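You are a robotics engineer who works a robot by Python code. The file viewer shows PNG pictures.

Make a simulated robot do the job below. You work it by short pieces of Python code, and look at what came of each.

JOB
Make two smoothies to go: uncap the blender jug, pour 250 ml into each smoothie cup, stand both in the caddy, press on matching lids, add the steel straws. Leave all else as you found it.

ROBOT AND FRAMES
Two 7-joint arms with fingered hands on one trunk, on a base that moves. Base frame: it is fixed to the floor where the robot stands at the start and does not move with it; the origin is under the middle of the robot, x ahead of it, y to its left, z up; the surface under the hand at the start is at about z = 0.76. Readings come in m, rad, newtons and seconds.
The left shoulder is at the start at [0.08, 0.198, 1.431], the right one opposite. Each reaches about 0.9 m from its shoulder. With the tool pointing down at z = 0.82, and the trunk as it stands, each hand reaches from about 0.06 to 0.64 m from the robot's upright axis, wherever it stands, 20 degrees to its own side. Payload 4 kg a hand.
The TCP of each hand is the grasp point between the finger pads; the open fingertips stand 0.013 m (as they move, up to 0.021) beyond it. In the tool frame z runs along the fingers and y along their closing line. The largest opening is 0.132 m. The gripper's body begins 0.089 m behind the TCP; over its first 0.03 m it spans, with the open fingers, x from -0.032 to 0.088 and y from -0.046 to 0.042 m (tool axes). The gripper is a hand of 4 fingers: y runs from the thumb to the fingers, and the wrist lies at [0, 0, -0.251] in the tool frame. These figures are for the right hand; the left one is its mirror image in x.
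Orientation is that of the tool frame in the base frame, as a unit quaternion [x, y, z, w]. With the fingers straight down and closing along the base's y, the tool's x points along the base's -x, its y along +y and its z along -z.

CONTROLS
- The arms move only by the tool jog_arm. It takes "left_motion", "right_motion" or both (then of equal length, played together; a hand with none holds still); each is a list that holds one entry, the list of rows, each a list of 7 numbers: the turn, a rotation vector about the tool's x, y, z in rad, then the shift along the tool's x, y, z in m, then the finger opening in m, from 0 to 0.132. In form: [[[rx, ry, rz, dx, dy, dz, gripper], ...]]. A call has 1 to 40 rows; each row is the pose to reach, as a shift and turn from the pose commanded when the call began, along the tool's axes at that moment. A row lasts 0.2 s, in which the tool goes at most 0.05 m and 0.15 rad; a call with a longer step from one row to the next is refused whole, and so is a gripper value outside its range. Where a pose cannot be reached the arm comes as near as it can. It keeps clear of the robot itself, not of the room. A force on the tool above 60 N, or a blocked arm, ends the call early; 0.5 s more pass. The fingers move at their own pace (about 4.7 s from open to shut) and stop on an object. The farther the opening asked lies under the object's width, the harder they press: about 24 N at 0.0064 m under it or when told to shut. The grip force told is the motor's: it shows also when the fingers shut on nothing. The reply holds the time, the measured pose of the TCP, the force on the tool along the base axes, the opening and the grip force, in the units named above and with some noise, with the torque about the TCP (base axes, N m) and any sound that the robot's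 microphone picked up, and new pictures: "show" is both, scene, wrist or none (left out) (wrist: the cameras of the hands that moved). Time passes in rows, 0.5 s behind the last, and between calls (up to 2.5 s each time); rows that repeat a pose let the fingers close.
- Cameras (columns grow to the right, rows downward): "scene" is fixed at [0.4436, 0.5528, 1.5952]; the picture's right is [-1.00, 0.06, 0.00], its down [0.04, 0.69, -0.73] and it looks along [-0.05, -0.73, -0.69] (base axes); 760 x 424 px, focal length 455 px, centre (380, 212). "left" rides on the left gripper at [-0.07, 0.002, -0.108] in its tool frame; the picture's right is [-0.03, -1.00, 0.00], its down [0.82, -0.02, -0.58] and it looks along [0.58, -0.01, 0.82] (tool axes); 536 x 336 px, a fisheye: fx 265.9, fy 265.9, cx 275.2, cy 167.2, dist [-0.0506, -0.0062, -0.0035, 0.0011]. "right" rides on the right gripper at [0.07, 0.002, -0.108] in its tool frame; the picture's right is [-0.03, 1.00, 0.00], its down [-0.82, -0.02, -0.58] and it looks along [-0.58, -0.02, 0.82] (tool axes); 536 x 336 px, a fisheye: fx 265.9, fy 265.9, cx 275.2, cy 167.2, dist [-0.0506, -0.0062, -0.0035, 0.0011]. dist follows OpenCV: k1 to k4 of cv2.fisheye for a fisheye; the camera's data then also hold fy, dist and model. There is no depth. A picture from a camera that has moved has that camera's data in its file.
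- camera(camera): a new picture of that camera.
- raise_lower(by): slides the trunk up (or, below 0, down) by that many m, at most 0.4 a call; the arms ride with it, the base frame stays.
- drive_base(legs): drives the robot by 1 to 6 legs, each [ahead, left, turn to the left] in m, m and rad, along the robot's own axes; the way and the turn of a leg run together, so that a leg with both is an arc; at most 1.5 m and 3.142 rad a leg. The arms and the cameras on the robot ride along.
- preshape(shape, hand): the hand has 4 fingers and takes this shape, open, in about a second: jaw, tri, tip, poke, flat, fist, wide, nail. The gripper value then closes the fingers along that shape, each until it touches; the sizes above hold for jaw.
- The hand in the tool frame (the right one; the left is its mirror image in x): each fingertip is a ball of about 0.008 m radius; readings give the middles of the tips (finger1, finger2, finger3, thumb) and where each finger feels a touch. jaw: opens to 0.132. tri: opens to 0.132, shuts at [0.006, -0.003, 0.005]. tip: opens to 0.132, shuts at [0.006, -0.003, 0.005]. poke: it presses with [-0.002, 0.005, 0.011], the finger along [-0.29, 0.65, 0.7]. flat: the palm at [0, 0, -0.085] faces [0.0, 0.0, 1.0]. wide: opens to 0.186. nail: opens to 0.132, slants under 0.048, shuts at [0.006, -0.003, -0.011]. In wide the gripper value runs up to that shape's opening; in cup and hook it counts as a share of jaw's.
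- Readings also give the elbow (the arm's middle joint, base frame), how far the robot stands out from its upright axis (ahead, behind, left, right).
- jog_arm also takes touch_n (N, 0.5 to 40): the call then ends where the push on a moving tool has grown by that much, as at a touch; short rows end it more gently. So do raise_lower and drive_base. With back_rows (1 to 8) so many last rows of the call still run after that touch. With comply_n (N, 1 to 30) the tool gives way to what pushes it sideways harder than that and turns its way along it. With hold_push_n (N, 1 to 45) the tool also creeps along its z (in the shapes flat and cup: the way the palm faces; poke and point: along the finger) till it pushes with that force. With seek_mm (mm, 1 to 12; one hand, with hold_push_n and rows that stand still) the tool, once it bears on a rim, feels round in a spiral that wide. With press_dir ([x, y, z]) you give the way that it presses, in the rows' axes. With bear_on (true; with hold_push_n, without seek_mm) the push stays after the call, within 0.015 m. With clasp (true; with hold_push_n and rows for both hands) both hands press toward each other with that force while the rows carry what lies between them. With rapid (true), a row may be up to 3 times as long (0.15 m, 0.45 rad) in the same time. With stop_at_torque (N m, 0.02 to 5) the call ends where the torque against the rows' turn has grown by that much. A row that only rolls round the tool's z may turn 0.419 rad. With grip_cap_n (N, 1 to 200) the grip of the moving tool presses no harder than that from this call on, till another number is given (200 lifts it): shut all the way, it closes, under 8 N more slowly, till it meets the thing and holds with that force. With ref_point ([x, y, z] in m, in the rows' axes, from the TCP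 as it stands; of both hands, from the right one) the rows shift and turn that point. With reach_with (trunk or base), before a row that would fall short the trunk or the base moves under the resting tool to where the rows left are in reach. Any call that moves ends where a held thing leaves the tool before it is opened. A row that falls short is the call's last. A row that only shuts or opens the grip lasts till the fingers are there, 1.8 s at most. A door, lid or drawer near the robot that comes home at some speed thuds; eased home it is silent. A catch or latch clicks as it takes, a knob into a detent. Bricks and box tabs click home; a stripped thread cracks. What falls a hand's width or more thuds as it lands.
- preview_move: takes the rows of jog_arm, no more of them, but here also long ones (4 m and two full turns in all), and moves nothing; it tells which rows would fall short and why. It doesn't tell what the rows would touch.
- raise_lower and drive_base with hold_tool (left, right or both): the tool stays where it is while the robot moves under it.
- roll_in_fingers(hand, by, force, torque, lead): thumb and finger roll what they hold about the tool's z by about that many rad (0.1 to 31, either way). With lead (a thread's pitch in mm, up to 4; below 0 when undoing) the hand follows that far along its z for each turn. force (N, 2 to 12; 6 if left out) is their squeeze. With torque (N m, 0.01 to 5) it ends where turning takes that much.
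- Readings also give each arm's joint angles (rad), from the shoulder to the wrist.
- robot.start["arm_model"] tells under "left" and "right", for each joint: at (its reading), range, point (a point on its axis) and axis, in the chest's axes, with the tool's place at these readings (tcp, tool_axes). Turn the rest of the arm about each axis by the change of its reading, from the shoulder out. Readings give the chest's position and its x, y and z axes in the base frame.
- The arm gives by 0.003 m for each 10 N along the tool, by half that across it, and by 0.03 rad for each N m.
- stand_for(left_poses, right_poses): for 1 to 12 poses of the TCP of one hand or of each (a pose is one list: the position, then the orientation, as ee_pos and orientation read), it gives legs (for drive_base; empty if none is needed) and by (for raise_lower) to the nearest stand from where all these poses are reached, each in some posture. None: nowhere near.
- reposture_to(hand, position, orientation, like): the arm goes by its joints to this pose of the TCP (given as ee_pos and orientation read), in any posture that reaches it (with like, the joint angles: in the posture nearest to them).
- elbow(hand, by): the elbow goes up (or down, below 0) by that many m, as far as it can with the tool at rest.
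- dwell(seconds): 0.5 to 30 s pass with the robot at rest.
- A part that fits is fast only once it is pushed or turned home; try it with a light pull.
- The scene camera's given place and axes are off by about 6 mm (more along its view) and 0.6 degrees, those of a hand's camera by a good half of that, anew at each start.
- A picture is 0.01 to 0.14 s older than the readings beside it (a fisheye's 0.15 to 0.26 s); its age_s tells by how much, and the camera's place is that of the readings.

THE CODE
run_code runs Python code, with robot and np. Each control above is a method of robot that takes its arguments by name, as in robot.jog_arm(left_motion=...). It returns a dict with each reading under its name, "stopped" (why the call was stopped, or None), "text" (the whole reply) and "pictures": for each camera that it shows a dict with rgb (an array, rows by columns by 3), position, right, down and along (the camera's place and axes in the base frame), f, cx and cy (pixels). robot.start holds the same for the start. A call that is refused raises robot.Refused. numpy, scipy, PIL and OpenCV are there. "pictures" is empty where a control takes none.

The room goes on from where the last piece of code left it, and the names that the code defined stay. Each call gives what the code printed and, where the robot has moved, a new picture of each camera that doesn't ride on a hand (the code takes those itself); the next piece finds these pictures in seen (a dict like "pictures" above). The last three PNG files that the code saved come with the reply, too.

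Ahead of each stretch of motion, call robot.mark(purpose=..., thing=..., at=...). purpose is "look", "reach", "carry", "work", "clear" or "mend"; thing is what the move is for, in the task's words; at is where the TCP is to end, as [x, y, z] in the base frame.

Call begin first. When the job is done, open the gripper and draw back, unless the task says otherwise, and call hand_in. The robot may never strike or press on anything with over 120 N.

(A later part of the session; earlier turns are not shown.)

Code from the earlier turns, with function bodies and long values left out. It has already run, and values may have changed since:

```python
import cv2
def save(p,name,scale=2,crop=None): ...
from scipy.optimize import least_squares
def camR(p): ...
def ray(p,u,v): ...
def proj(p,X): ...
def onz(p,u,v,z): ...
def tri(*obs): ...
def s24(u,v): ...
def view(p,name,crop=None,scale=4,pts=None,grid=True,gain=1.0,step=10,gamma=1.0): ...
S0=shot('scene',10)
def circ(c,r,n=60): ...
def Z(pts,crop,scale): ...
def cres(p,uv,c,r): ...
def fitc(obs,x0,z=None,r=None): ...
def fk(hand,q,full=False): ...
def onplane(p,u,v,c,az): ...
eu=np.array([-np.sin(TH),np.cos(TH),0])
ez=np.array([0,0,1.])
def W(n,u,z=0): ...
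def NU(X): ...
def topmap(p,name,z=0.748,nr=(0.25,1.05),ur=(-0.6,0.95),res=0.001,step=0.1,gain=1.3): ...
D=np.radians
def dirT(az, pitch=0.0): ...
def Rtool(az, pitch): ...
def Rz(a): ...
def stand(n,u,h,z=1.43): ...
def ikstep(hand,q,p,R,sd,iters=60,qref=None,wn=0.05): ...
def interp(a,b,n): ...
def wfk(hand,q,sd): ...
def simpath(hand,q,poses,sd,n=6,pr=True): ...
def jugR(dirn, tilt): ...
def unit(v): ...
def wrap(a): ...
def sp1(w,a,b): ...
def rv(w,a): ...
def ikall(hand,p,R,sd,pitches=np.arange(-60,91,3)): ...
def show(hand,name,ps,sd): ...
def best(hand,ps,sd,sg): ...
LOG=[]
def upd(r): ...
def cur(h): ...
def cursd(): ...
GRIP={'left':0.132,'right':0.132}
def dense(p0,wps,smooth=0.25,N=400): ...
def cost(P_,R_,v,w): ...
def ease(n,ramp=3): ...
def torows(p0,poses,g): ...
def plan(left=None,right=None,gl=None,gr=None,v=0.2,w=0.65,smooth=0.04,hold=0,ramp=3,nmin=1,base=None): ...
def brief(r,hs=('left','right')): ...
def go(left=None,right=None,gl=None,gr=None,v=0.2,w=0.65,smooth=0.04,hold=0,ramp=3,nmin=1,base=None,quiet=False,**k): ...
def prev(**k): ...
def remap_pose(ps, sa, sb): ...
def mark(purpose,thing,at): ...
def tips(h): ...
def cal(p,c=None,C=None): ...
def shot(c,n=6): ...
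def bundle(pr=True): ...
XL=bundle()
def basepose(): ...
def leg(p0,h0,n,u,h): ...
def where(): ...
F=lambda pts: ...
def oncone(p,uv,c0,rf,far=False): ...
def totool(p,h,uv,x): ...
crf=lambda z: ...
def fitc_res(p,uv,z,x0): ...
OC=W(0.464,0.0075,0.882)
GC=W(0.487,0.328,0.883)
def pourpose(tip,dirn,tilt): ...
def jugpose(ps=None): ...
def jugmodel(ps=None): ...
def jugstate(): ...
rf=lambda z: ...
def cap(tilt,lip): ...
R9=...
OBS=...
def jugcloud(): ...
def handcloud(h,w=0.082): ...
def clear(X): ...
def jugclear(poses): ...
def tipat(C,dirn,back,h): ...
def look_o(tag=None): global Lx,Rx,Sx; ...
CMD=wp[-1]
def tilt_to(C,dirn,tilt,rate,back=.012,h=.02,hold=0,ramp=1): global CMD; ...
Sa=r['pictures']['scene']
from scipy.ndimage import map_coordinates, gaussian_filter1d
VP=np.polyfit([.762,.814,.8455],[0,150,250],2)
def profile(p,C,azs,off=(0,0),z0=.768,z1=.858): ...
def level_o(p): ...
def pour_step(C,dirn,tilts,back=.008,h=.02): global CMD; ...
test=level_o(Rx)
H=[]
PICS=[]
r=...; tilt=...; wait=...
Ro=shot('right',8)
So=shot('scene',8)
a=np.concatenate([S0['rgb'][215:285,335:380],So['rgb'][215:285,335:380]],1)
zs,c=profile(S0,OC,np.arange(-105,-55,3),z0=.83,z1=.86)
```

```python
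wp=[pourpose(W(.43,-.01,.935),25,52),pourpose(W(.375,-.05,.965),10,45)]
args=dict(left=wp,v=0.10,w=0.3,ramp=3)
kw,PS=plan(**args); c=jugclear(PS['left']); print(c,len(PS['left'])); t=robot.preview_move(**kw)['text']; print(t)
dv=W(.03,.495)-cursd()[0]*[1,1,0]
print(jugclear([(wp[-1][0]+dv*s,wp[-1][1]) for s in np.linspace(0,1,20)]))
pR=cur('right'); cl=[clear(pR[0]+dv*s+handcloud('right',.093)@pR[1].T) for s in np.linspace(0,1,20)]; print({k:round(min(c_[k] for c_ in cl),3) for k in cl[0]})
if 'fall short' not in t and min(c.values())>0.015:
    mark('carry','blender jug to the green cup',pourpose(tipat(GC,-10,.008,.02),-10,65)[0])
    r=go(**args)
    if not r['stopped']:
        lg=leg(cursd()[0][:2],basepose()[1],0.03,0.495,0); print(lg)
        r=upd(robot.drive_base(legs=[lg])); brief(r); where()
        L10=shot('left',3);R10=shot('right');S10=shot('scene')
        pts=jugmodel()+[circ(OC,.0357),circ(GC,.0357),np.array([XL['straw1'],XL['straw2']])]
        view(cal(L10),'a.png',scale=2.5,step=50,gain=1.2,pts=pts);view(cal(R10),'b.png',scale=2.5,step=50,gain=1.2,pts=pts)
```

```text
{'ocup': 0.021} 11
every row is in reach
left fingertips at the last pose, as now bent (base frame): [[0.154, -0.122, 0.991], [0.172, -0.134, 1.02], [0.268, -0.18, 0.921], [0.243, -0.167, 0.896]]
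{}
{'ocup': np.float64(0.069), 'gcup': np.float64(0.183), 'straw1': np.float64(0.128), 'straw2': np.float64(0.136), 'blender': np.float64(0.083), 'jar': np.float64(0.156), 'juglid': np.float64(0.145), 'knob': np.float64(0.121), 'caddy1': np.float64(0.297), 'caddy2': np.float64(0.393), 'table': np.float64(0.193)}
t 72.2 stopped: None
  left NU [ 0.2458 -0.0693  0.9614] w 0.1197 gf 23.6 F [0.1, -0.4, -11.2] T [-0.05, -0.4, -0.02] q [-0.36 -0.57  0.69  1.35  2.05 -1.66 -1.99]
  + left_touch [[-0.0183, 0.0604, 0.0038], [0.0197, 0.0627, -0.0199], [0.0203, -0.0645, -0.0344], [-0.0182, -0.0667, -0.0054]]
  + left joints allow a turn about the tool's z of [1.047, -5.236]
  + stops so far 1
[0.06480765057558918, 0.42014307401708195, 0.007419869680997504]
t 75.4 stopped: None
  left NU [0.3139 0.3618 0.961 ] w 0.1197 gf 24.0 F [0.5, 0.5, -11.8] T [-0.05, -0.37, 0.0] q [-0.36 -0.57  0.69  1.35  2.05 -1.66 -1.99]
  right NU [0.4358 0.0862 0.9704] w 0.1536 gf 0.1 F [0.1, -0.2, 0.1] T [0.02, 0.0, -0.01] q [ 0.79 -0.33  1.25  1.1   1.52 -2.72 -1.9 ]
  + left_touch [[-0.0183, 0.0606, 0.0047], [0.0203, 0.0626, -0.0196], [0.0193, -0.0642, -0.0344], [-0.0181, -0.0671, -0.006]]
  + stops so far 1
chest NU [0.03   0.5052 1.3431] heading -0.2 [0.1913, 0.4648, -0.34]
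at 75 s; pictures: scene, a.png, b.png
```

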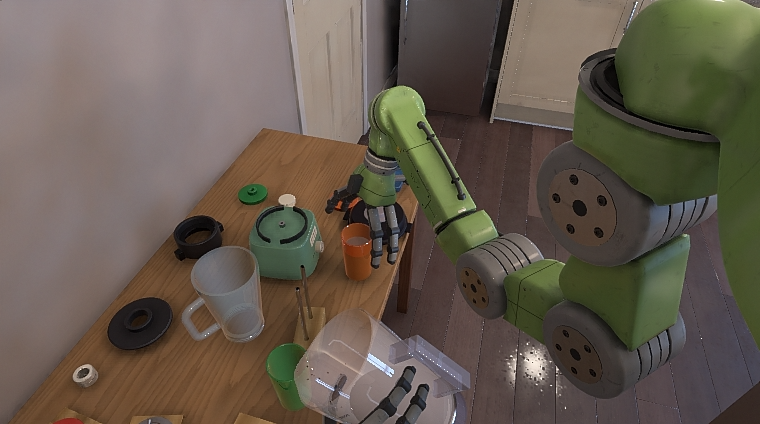

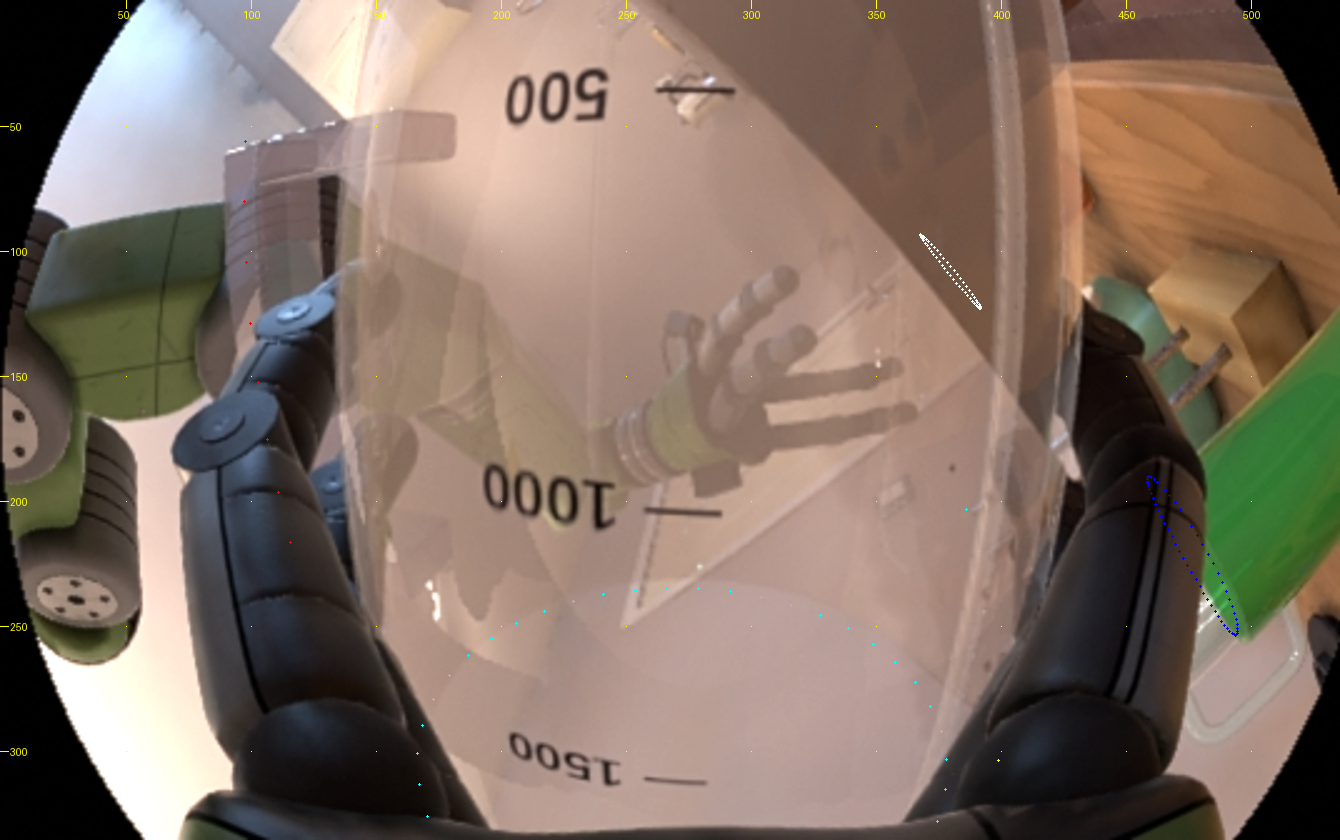

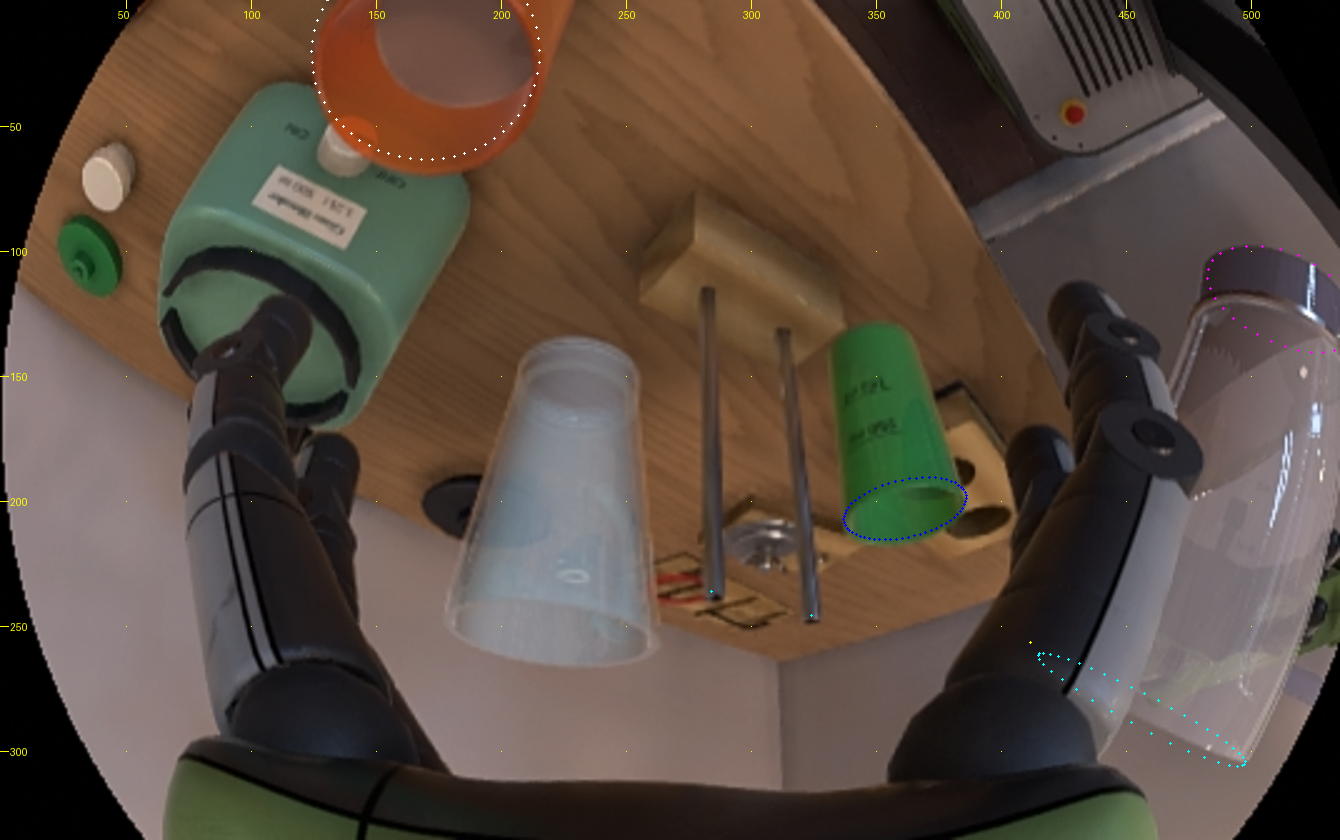

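```python
GC=W(0.488,0.330,0.883); OBS['gcup']=(GC,.0365)
DG=-10
wp=[pourpose(tipat(GC,DG,.03,.055)+eu*.012,-5,54),pourpose(tipat(GC,DG,.010,.024),DG,64)]
args=dict(left=wp,v=0.08,w=0.25,ramp=4,hold=3)
kw,PS=plan(**args); c=jugclear(PS['left']); print(c,len(PS['left'])); t=robot.preview_move(**kw)['text']; print(t)
print(jugclear([pourpose(tipat(GC,DG,.008,.02),DG,t_) for t_ in range(64,86,2)]))
kw2,_=plan(left=wp+[pourpose(tipat(GC,DG,.008,.02),DG,84)]); print(robot.preview_move(**kw2)['text'][:150])
def look_g():
    global Sx,Rx,Lx
    Sx=shot('scene',3);Rx=shot('right',5);Lx=shot('left',2)
    jm=jugmodel(); pts=[jm[0],jm[2],circ(GC,.0357,24),circ(GC-ez*.0375,.0335,24)]
    view(cal(Sx),'a.png',(250,255,400,424),6,pts=pts,gain=1.3)
    view(cal(Rx),'b.png',(300,115,420,265),7,pts=pts,gain=1.3)
    view(cal(Lx),'c.png',scale=2,step=50,gain=1.2,pts=pts)
    print(jugstate())
if 'fall short' not in t and min(c.values())>0.015:
    r=go(**args); CMD=wp[-1]; look_g()
```

```text
{'gcup': 0.024, 'caddy1': 0.039, 'caddy2': 0.036} 18
every row is in reach
left fingertips at the last pose, as now bent (base frame): [[0.422, 0.254, 0.993], [0.442, 0.232, 1.014], [0.482, 0.175, 0.886], [0.458, 0.199, 0.872]]
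{'gcup': 0.02, 'straw2': 0.045, 'caddy1': 0.035, 'caddy2': 0.032}
every row is in reach
left fingertips at the last pose, as now bent (base frame): [[0.459, 0.233, 1.042], [0.484, 0.209, 1.051], [0.482, 0.175, 0.91],
t 79.0 stopped: None
  left NU [0.355  0.3577 0.9451] w 0.1197 gf 23.8 F [0.4, 0.1, -12.1] T [-0.16, -0.34, -0.01] q [-0.33 -0.02  0.53  0.78  2.38 -2.22 -1.55]
  + left_mean force [-0.52, 0.0, -11.55]
  + left_touch [[-0.018, 0.06, 0.0044], [0.0187, 0.0637, 0.0021], [0.0191, -0.064, -0.0346], [-0.0182, -0.067, -0.0064]]
  + right_mean force [-0.2, 0.28, 0.02]
  + left joints allow a turn about the tool's z of [1.396, -4.712]
  + stops so far 1
{'tip': array([0.4777, 0.332 , 0.9068]), 'tilt': 63.76, 'dirn': -10.1, 'roll': 0.2}
at 79 s; pictures: scene, a.png, b.png, c.png
```

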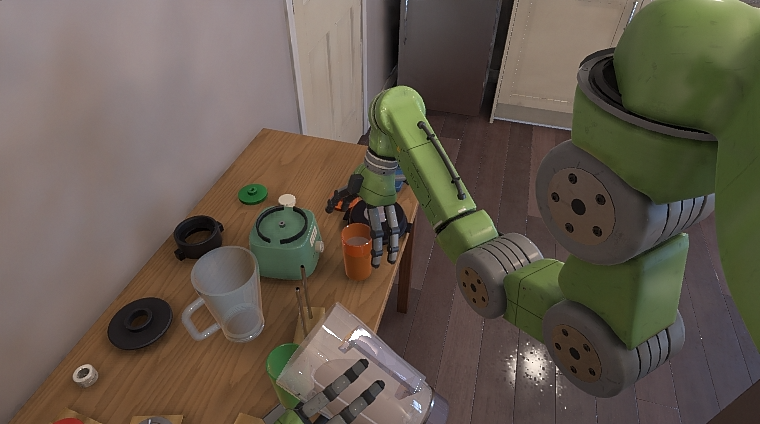

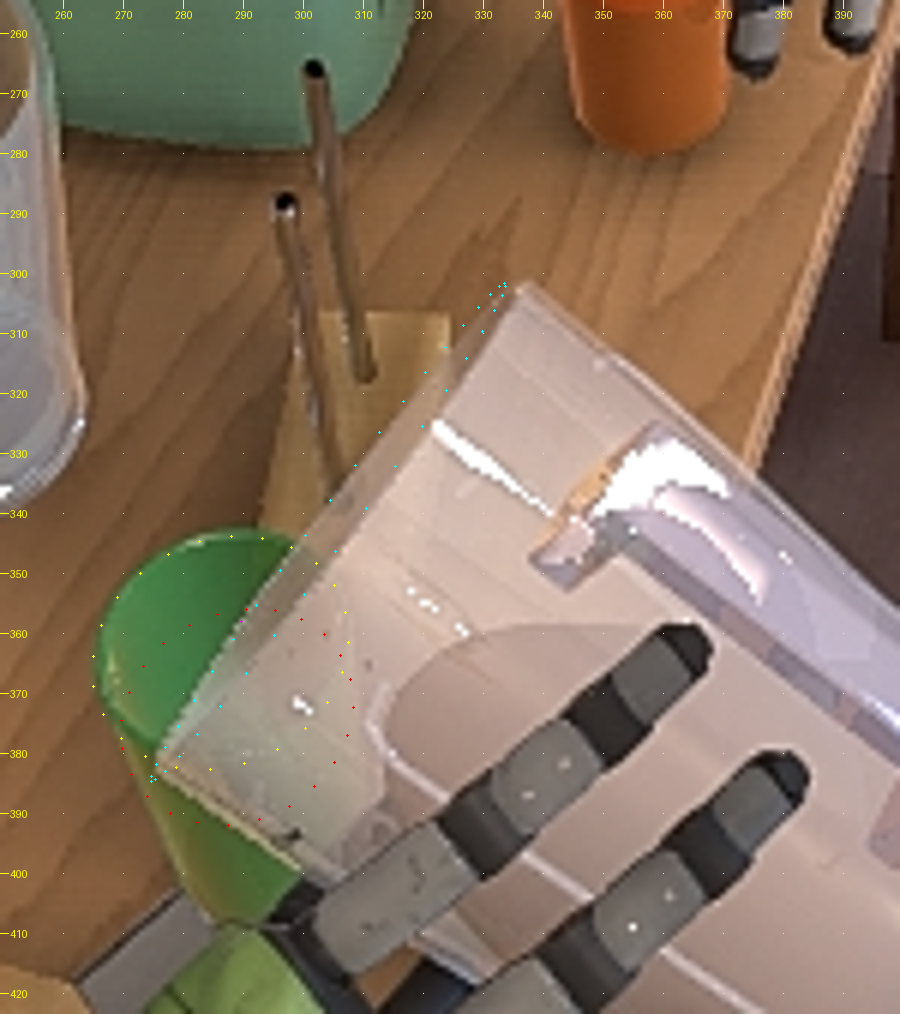

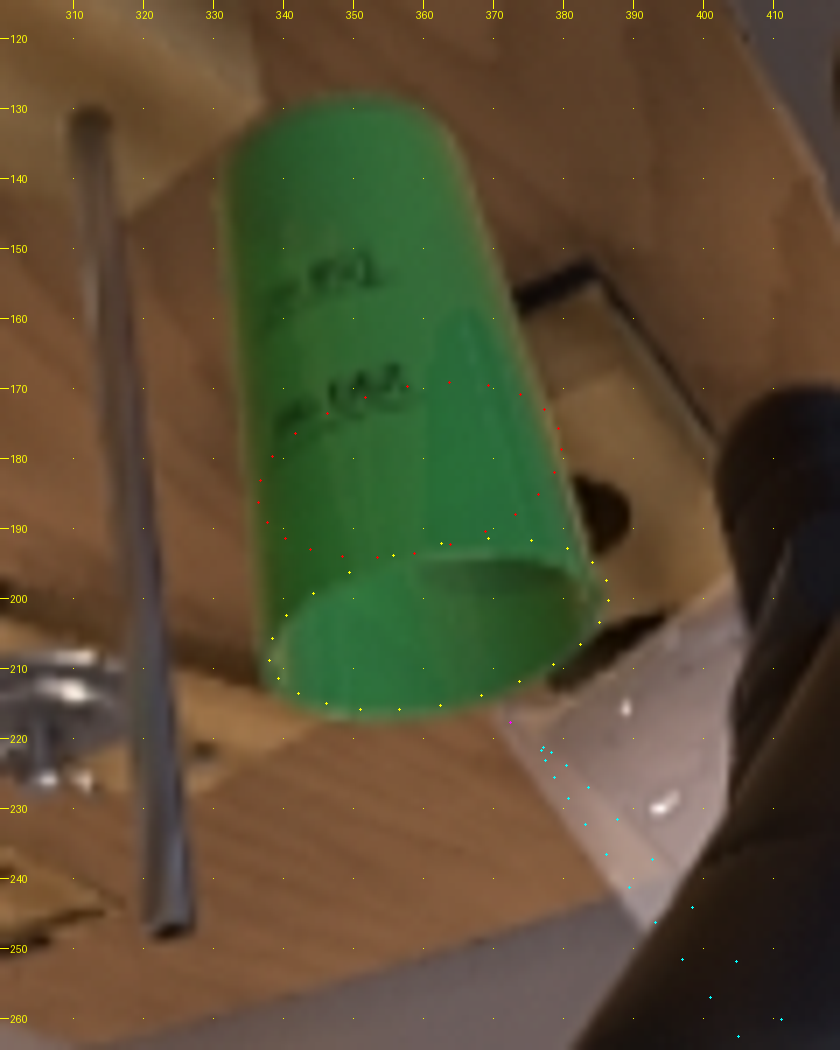

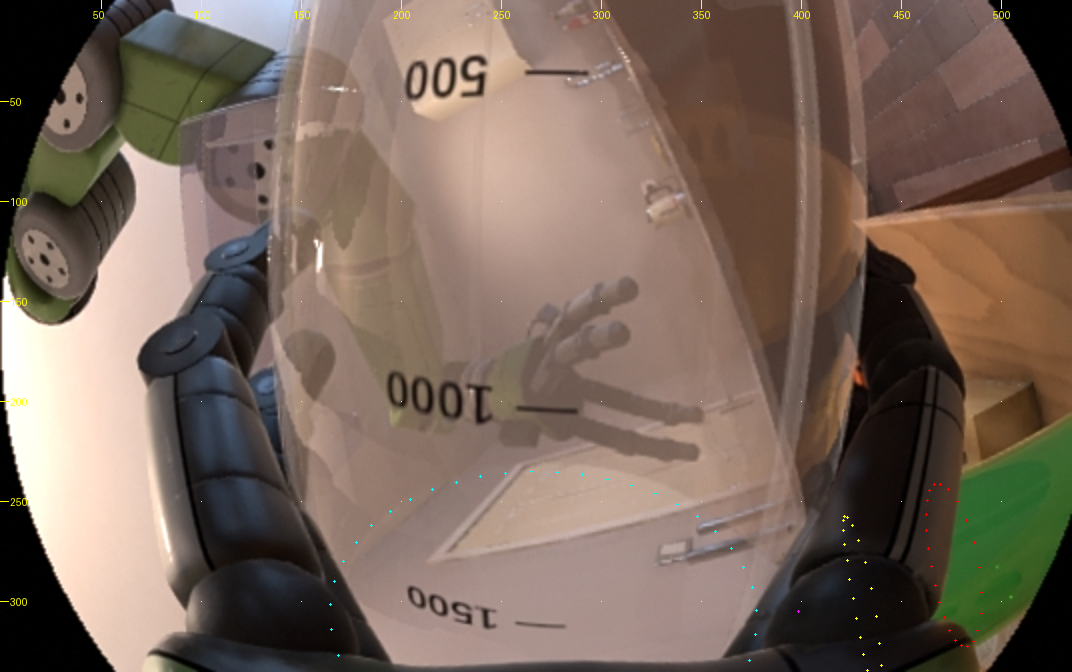

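```python
Rg0=shot('right',10); Sg0=shot('scene',6)
zs,c=profile(Rg0,GC,np.arange(256,290,2),(-0.7,2.5),z0=.80)
print(np.round(zs[::2]*1000).astype(int)); print(c[1][::2].round().astype(int))
print([(l['t']) for l in LOG[-14:]])
TT=np.arange(55,90,.25); CAPc=np.array([cap(t,(.0685,.208)) for t in TT])
def volat(tilt,hh,lip=(.0685,.208)):
    z=np.linspace(0.032,0.23,100); r=0.0543+(z-.032)*.081; t=D(tilt)
    lev=-lip[0]*np.sin(t)+lip[1]*np.cos(t)+hh; x=np.clip((z*np.cos(t)-lev)/np.sin(t),-r,r)
    return (r*r*np.arccos(x/r)-x*np.sqrt(r*r-x*x)).mean()*.198*1e6
HH=np.linspace(0,.02,11)
def simflow(tk,ak,V0,par,tend):
    lipx,k,pw=par; V=V0; out=[]
    for t in np.arange(tk[0],tend,.05):
        a=np.interp(t-.26,tk,ak); h=np.interp(V,[volat(a,x,(lipx,.23)) for x in HH],HH); V-=k*(h/.005)**pw*.05; out.append((t,V0-V))
    return np.array(out)
tk=[51.4,53.5]; ak=[61,67]
for (tp,tl,V,g,Vf) in H: tk+=[tp+.2-.9,tp+.2-.5]; ak+=[ak[-1],tl]
tk+=[65.8,66.0,66.2,66.4]; ak+=[70.68,68.68,65.68,62.68]
obs=np.array([(53.95,10)]+[(h[0],h[2]) for h in H]+[(68.1,245)])
def res(x):
    o=simflow(tk,ak,610,x,68.5); return np.interp(obs[:,0]-.1,o[:,0],o[:,1])-obs[:,1]
s=least_squares(res,[.076,25,1.7],x_scale=[.001,5,.3],diff_step=1e-3); FP=s.x; print(FP,s.fun.round(1))
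print([(t,round(cap(t,(FP[0],.23)))) for t in range(64,84)])
```

```text
[800 801 802 803 804 805 806 807 808 809 810 811 812 813 814 815 816 817 818 819 820 821 822 823 824 825 826 827 828 829 830 831 832 833 834 835 836
 837 838 839 840 841 842 843 844 845 846 847 848 849 850 851 852 853 854 855 856 857]
[72 70 67 63 60 59 60 61 63 65 66 67 68 71 73 75 76 76 76 76 76 76 76 76 75 76 76 76 76 76 76 76 75 72 68 63 59 57 58 60 63 66 67 67 67 69 72 75 76
 77 77 77 77 77 76 77 77 77]
[42.6, 48.9, 51.0, 54.0, 59.9, 61.0, 62.1, 63.2, 64.2, 65.2, 68.3, 72.2, 75.4, 79.0]
code39:15: RuntimeWarning: divide by zero encountered in scalar power
  a=np.interp(t-.26,tk,ak); h=np.interp(V,[volat(a,x,(lipx,.23)) for x in HH],HH); V-=k*(h/.005)**pw*.05; out.append((t,V0-V))
[ 0.074  28.9941  0.5469] [12.7 -1.5 -2.4  0.7  3.3  4.1  2.3 -9.8]
[(64, 619), (65, 574), (66, 530), (67, 486), (68, 444), (69, 403), (70, 363), (71, 325), (72, 288), (73, 252), (74, 218), (75, 185), (76, 155), (77, 126), (78, 99), (79, 75), (80, 53), (81, 34), (82, 18), (83, 6)]
at 79 s; pictures: none, as the robot has not moved
```

```python
def edges(p,C,azs,off):
    q=dict(Rg0); q['rgb']=p['rgb']
    zs,c=profile(q,C,azs,off,z0=.762,z1=.872); g=gaussian_filter1d(np.log(c+15),3,axis=1,order=1); return zs,np.linalg.norm(g,axis=0)*100
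def shift_of(p):
    f=lambda a:cv2.cvtColor(a,cv2.COLOR_RGB2GRAY).astype(np.float32)
    T=f(Rg0['rgb'])[100:260,255:330]; I=f(p['rgb'])[94:266,249:336]; m=cv2.matchTemplate(I,T,cv2.TM_CCOEFF_NORMED); j,i=np.unravel_index(m[1:-1,1:-1].argmax(),(11,11)); j+=1;i+=1
    sub=lambda a,b,c:0.5*(a-c)/(a-2*b+c)
    return np.array([i-6+sub(*m[j,i-1:i+2]),j-6+sub(*m[j-1:j+2,i])])
def level_g(p,lo,hi):
    off=np.array([-0.7,2.15])+shift_of(p)
    zs,gn=edges(p,GC,np.arange(208,250,3),off); _,gf=edges(p,GC,np.arange(10,110,5),off)
    V=np.polyval(VP,zs); gf=gf*(zs<.838); s=(gn+0.5*gf)*((V>=max(lo,12))&(V<=hi)); i=s.argmax(); return float(V[i]),float(gn[i]),float(gf[i])
print('empty',level_g(Rg0,20,130),level_g(Rg0,130,290),shift_of(Rx))
V0=370.; Veq=lambda t:V0-cap(t,(FP[0],.23))
mark('work','pour smoothie into the green cup',pourpose(tipat(GC,DG,.008,.02),DG,77)[0])
HG=[];PG=[];wait=0;tilt=64.
try:
    seq=[65,66.3,67.6,68.8,69.8,70.6,71.2,71.7,72.0,72.2,72.4]; V=0; rate=20.
    for it in range(22):
        r,p=pour_step(GC,DG,seq); tilt=seq[-1]; PG.append(p); tp=r['t']-p['age_s']
        V,gn,gf=level_g(p,max(V-3,Veq(tilt)-130),min(V+60,Veq(tilt)+35))
        Vf=(11.5+r['left_ft_force'][2])*100; HG.append((tp,tilt,V,gn,Vf))
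        if it: rate=0.7*(V-HG[-2][2])/(tp-HG[-2][0])+0.3*rate
        print('t %.2f tilt %.2f Veq %.0f V %.0f g %.2f %.2f Vf %.0f rate %.1f'%(tp,tilt,Veq(tilt),V,gn,gf,Vf,rate),r['stopped'])
        if r['stopped'] or (it>=2 and gn+0.5*gf<0.6) or (it>=2 and np.mean([x[4] for x in HG[-3:]])>290): break
        left_=250-V-rate*0.8
        if left_<rate*1.15:
            wait=int(np.clip(round(left_/max(rate,1)/0.2),0,6)); break
        want=np.clip((250-V)/3.5,11,25)
        d=float(np.clip((want-rate)*0.06+rate/38,0,1.0)); d=min(d,80.0-tilt)
        seq=[tilt+d/3,tilt+2*d/3,tilt+d]
finally:
    r,p=pour_step(GC,DG,[tilt]*wait+[tilt-2,tilt-5,tilt-8,tilt-10,tilt-11]+[tilt-11]*2)
    print('end',r['t'],wait,level_g(p,150,320),r.get('left_mean force'))
look_g()
```

```text
empty (87.162214033461, 0.02089339906030689, 1.4041563062959843) (214.2962244009889, 1.271909357036892, 0.12270824223538485) [-0.0039  0.0014]
t 81.37 tilt 72.40 Veq 97 V 12 g 0.97 0.60 Vf 150 rate 20.0 None
t 82.85 tilt 73.23 Veq 126 V 47 g 1.13 0.66 Vf 60 rate 22.4 None
t 84.07 tilt 73.97 Veq 151 V 77 g 1.20 0.29 Vf 110 rate 24.0 None
t 85.46 tilt 74.67 Veq 174 V 106 g 0.88 0.81 Vf 140 rate 22.0 None
t 86.57 tilt 75.42 Veq 198 V 127 g 1.14 1.07 Vf 70 rate 19.7 None
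t 88.06 tilt 76.26 Veq 223 V 156 g 1.27 0.68 Vf 70 rate 19.6 None
t 89.28 tilt 77.10 Veq 247 V 186 g 1.14 0.48 Vf 80 rate 22.9 None
t 90.48 tilt 77.43 Veq 256 V 205 g 1.07 0.68 Vf 220 rate 17.9 None
t 91.58 tilt 77.61 Veq 261 V 224 g 1.18 0.57 Vf 220 rate 17.6 None
end 94.4 3 (233.66682386140653, 1.6481260122570385, 0.0) [-0.06, 0.01, -9.37]
{'tip': array([0.4784, 0.331 , 0.9025]), 'tilt': 66.75, 'dirn': -10.2, 'roll': 0.1}
at 95 s; pictures: scene, a.png, b.png, c.png
```

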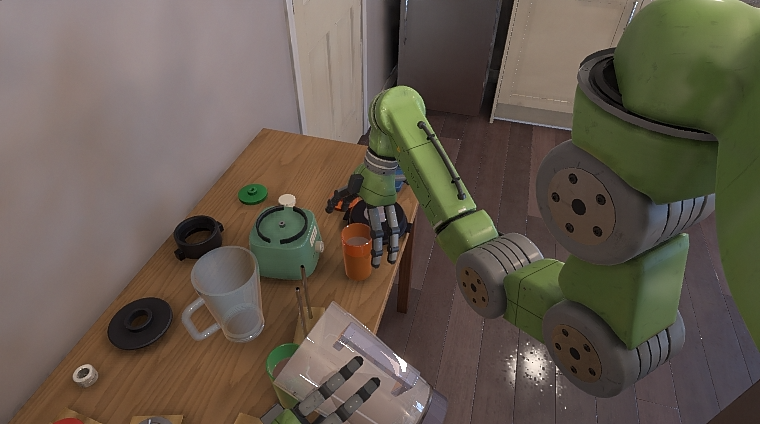

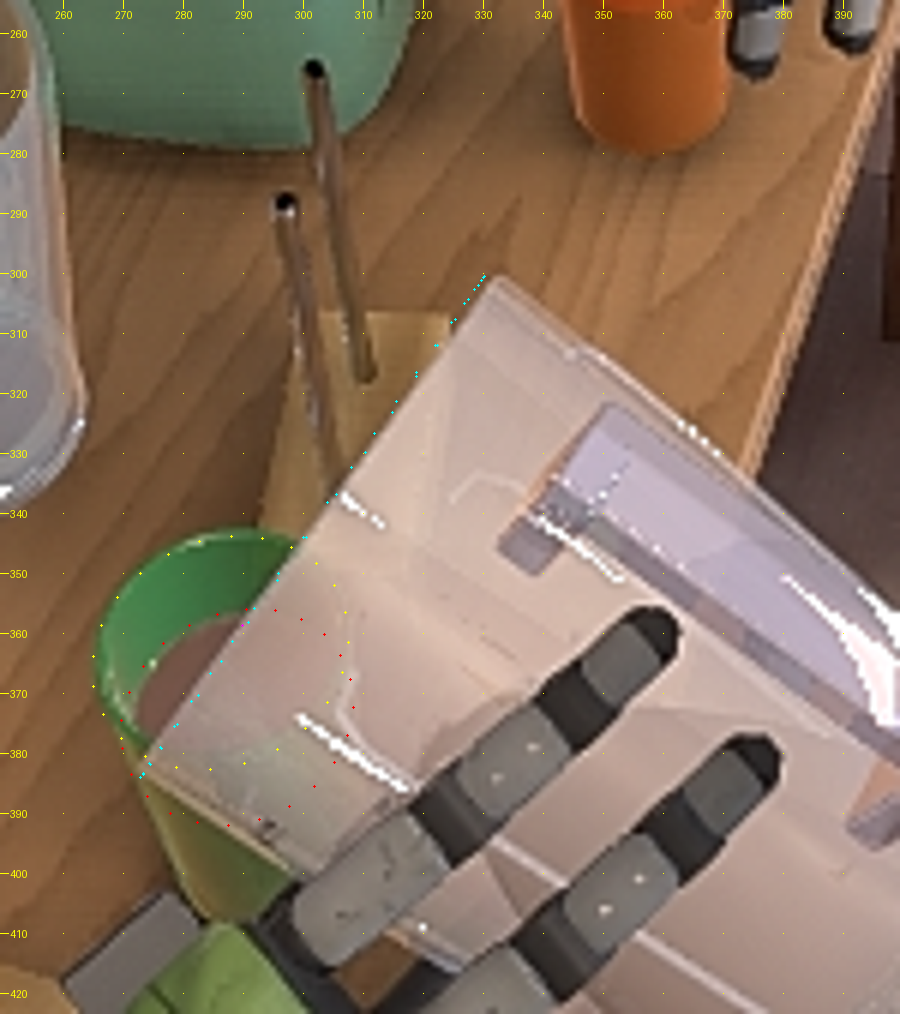

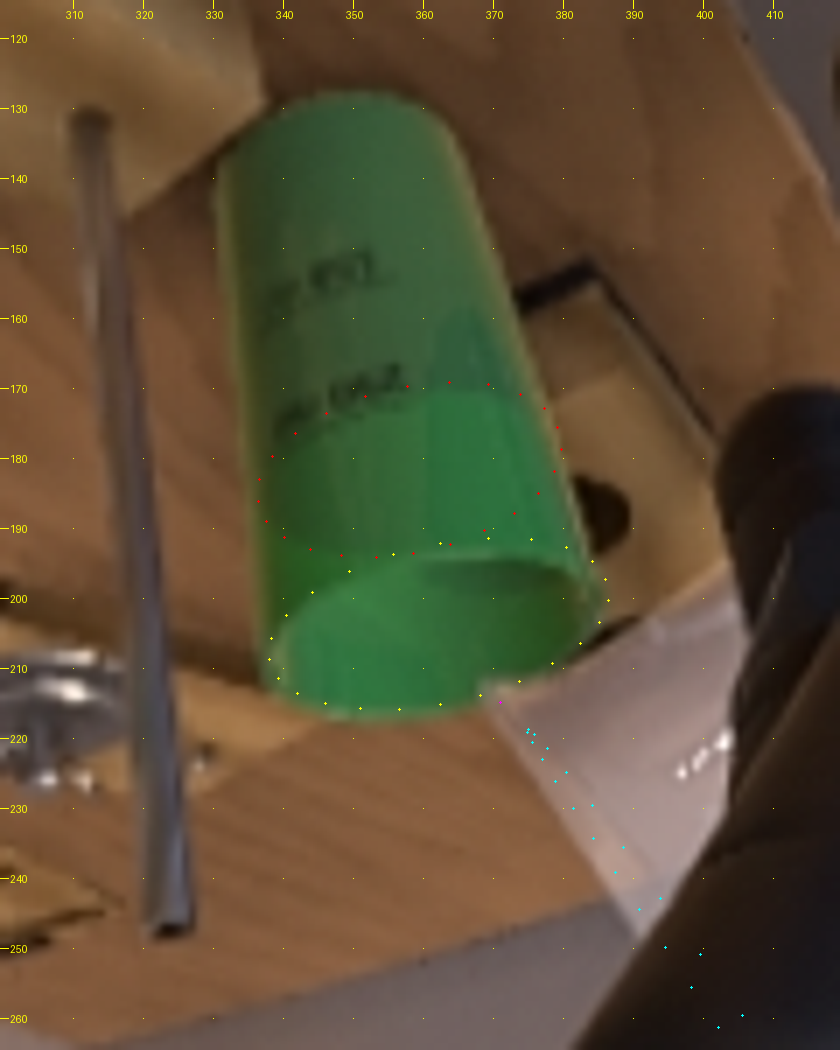

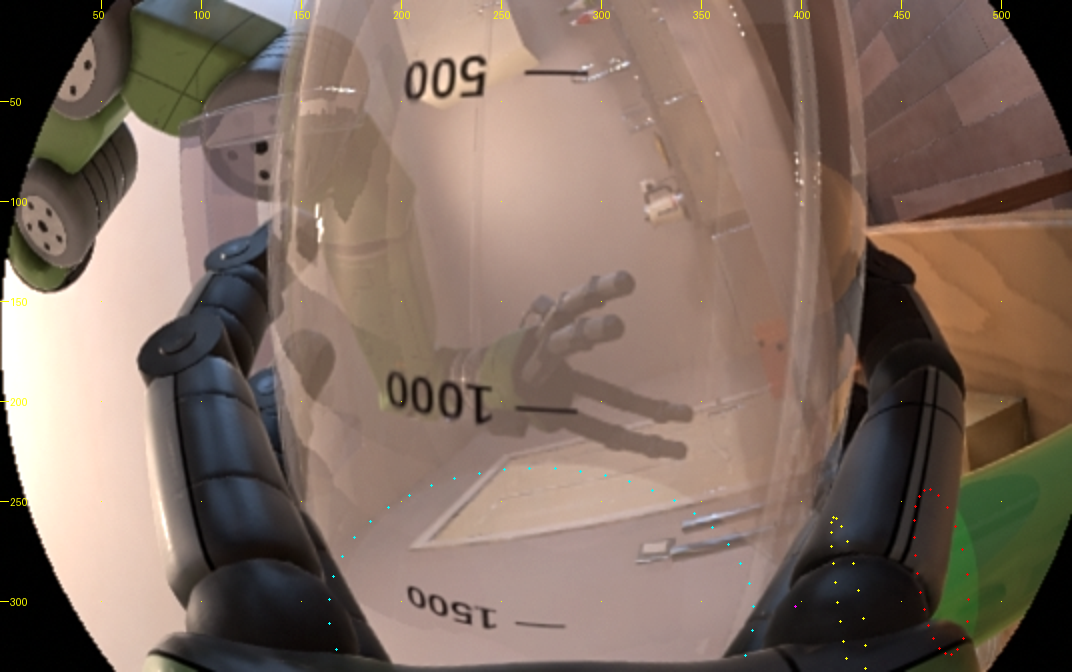

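```python
print('now',level_g(Rx,150,320)); Rg1=Rx
tilt=66.6;wait=0;H2=[];V=234
try:
    seq=[68,70,72,74,75.5,76.6,77.3,77.7,77.9]
    for it in range(7):
        r,p=pour_step(GC,DG,seq); tilt=seq[-1]; PG.append(p); tp=r['t']-p['age_s']
        V,gn,gf=level_g(p,228,290); H2.append((tp,V))
        rate=(V-H2[-2][1])/(tp-H2[-2][0]) if it else 8.
        print('t %.2f tilt %.2f V %.0f g %.2f rate %.1f'%(tp,tilt,V,gn,rate),r['stopped'])
        if r['stopped'] or V>=244: wait=int(np.clip(round((250-V-5)/8/.2),0,3)); break
        d=0.3 if rate<9 else 0.15
        seq=[tilt+d/2,tilt+d]
finally:
    r,p=pour_step(GC,DG,[tilt]*wait+[tilt-2,tilt-5,tilt-8,tilt-10,tilt-11])
    print('end',r['t'],wait,level_g(p,150,320),r.get('left_mean force'))
look_g(); print(level_g(Rx,150,320))
a=np.concatenate([q['rgb'][120:225,325:392] for q in (Rg0,Rg1,Rx)],1); view(a,'c.png',scale=8,grid=False,gain=1.7)
```

```text
now (240.1792568708445, 1.641844439596106, 0.0)
t 96.98 tilt 77.90 V 240 g 1.45 rate 8.0 None
t 97.88 tilt 78.20 V 250 g 1.66 rate 10.9 None
end 100.0 0 (254.9338136912679, 1.8649474720713193, 0.0) None
{'tip': array([0.4796, 0.3312, 0.9023]), 'tilt': 67.18, 'dirn': -10.3, 'roll': 0.3}
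(256.5818911626982, 1.862782731560881, 0.0)
at 101 s; pictures: scene, a.png, b.png, c.png
```

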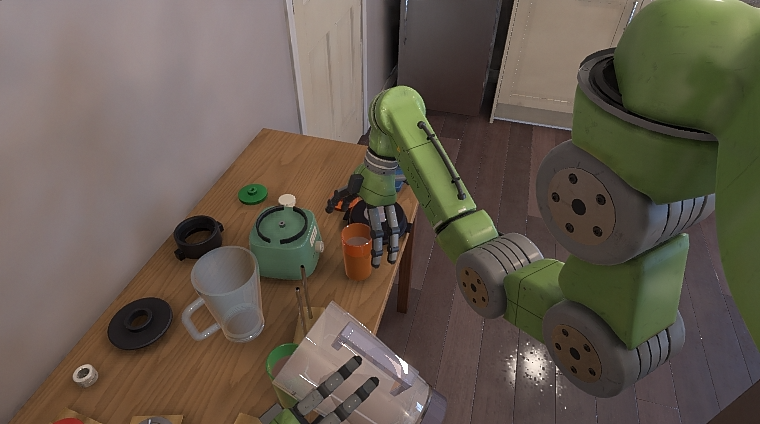

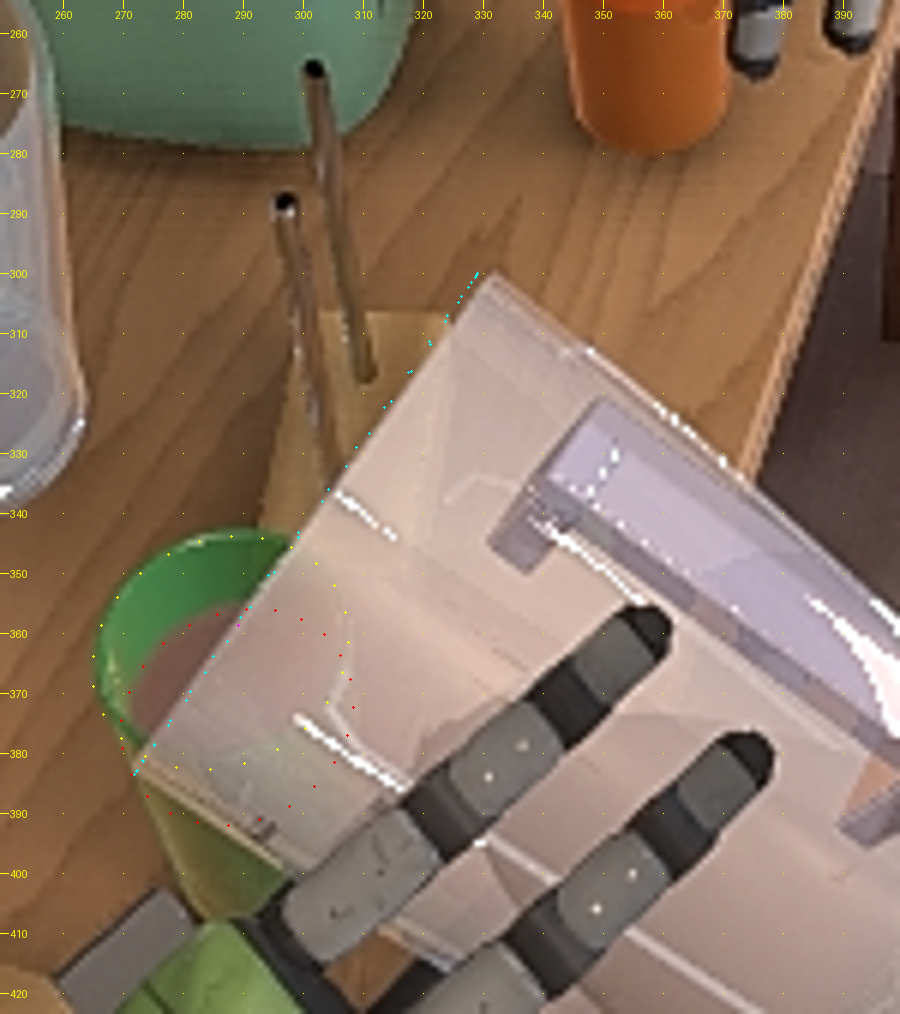

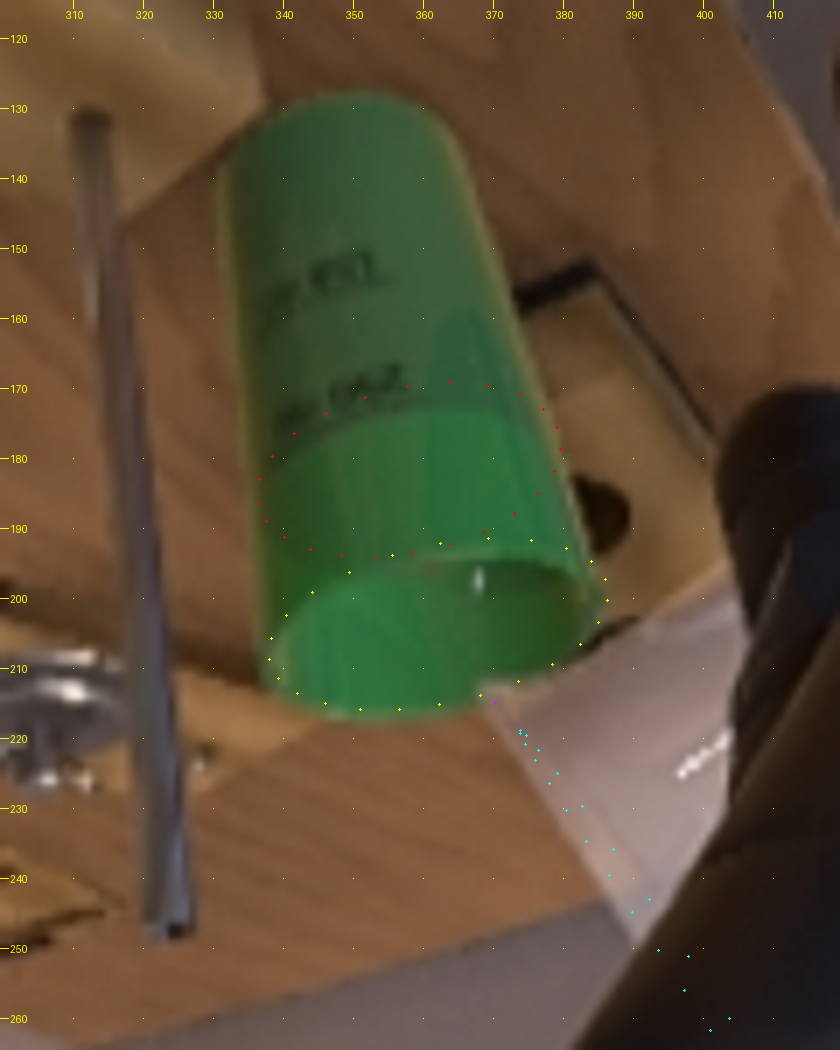

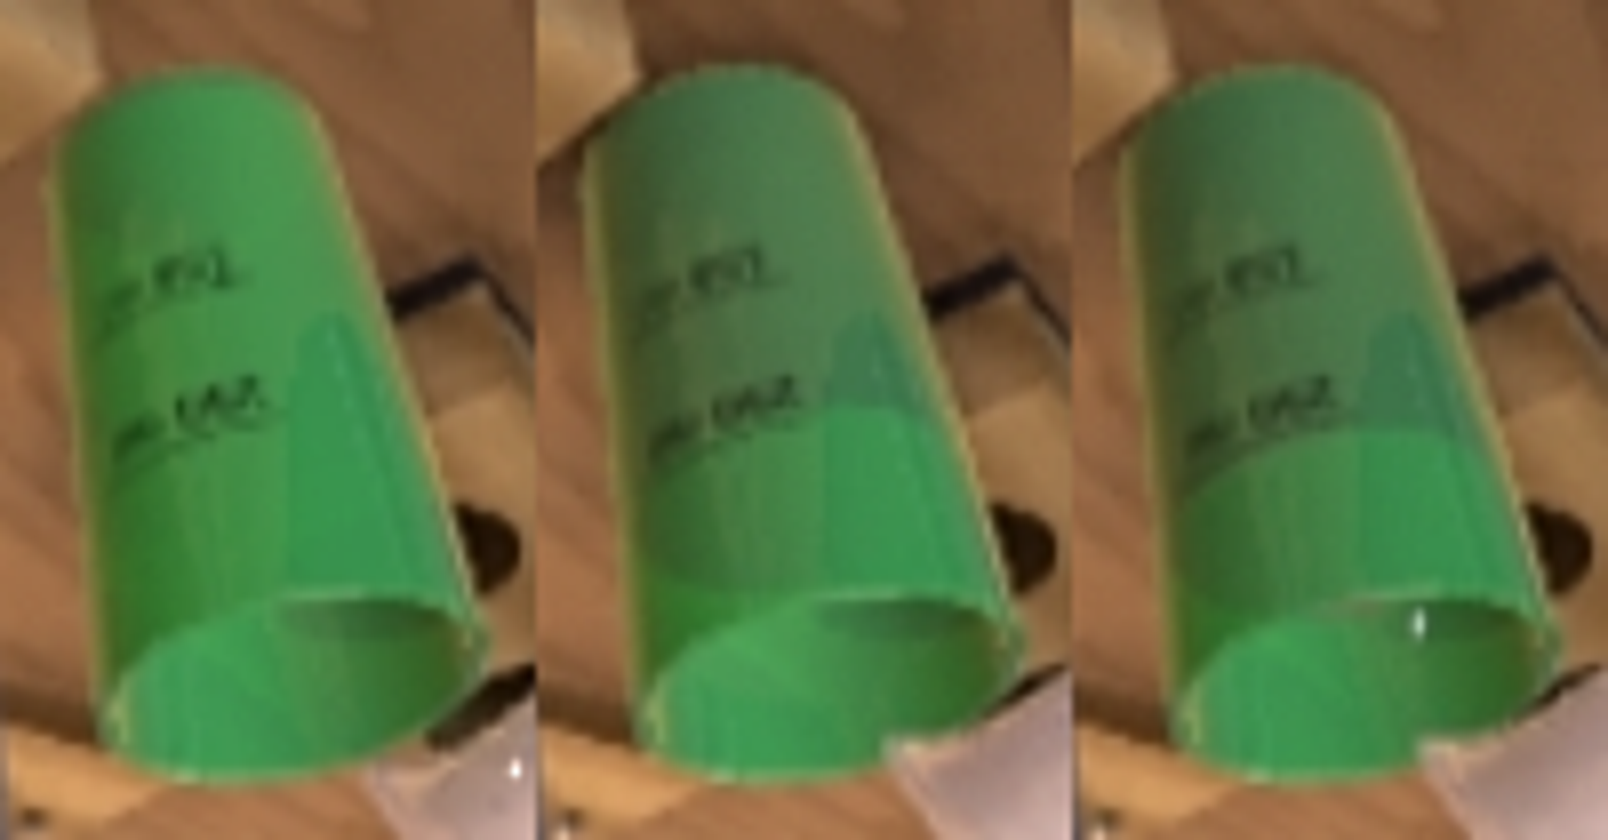

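```python
R11=shot('right',10)
view(R11,'a.png',(115,0,240,80),10,gain=1.5)
def edgefit(p,c,r,azs,chan,sign,fixz=None,fixr=None,fixxy=None,w=4,sig=1.0,it=3,off=(0,0),pr=True):
    pc=cal(p); I=chan(p['rgb'].astype(float)); c=np.array(c,float)
    for k in range(it):
        pts=[]
        for az in azs:
            a=proj(pc,c+r*dirT(az))[0]; t=proj(pc,c+r*dirT(az+1))[0]-a; n=unit([t[1],-t[0]])
            if n@(proj(pc,c+(r+.001)*dirT(az))[0]-a)<0: n=-n
            if not(2<a[0]<I.shape[1]-3 and 2<a[1]<I.shape[0]-3): continue
            s=np.arange(-w-3,w+3.01,.1); v=map_coordinates(I,[a[1]+s*n[1],a[0]+s*n[0]],order=1,mode='nearest')
            g=gaussian_filter1d(v,sig*10,order=1); g=np.abs(g) if sign==0 else g*sign; g[np.abs(s)>w]=-1e9; pts.append(a+s[g.argmax()]*n)
        pts=np.array(pts)
        def un(x): return np.array([*(x[:2] if fixxy is None else fixxy[:2]),x[2] if fixz is None else fixz]),(x[3] if fixr is None else fixr)
        s=least_squares(lambda x:cres(pc,pts,*un(x)),[*c,r],x_scale=.01,diff_step=1e-4,loss='soft_l1',f_scale=.5); c,r=un(s.x); w=max(2,w*.6)
    if pr: print('fit NU',NU(c).round(4),'r %.4f rms %.2f n %d'%(r,np.sqrt(np.mean(s.fun**2)),len(pts)))
    return c,r,pts
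sat=lambda a:np.log(a[...,0]+10)-np.log(a[...,1]+10)
c1,r1,p1=edgefit(R11,W(.466,.011,.882),.0357,np.arange(-110,120,5),sat,-1,fixr=.0357,w=5)
blu=lambda a:np.log(a[...,2]+10)-np.log(a[...,0]+10)
c2,r2,p2=edgefit(R11,c1-ez*.04,.032,np.arange(-70,75,5),blu,-1,fixxy=c1,w=6)
for rr in (.031,.0315,.032,.0325): edgefit(R11,c2,rr,np.arange(-40,50,5),blu,-1,fixxy=c1,fixr=rr)
view(R11,'a.png',(115,0,240,80),10,gain=1.5,pts=[p1,p2])
```

```text
fit NU [0.4652 0.0095 0.8865] r 0.0357 rms 0.31 n 42
fit NU [0.4652 0.0095 0.849 ] r 0.0309 rms 0.09 n 29
fit NU [0.4652 0.0095 0.8488] r 0.0310 rms 0.09 n 18
fit NU [0.4652 0.0095 0.8479] r 0.0315 rms 0.09 n 18
fit NU [0.4652 0.0095 0.8471] r 0.0320 rms 0.11 n 18
fit NU [0.4652 0.0095 0.8462] r 0.0325 rms 0.14 n 18
at 101 s; pictures: a.png
```

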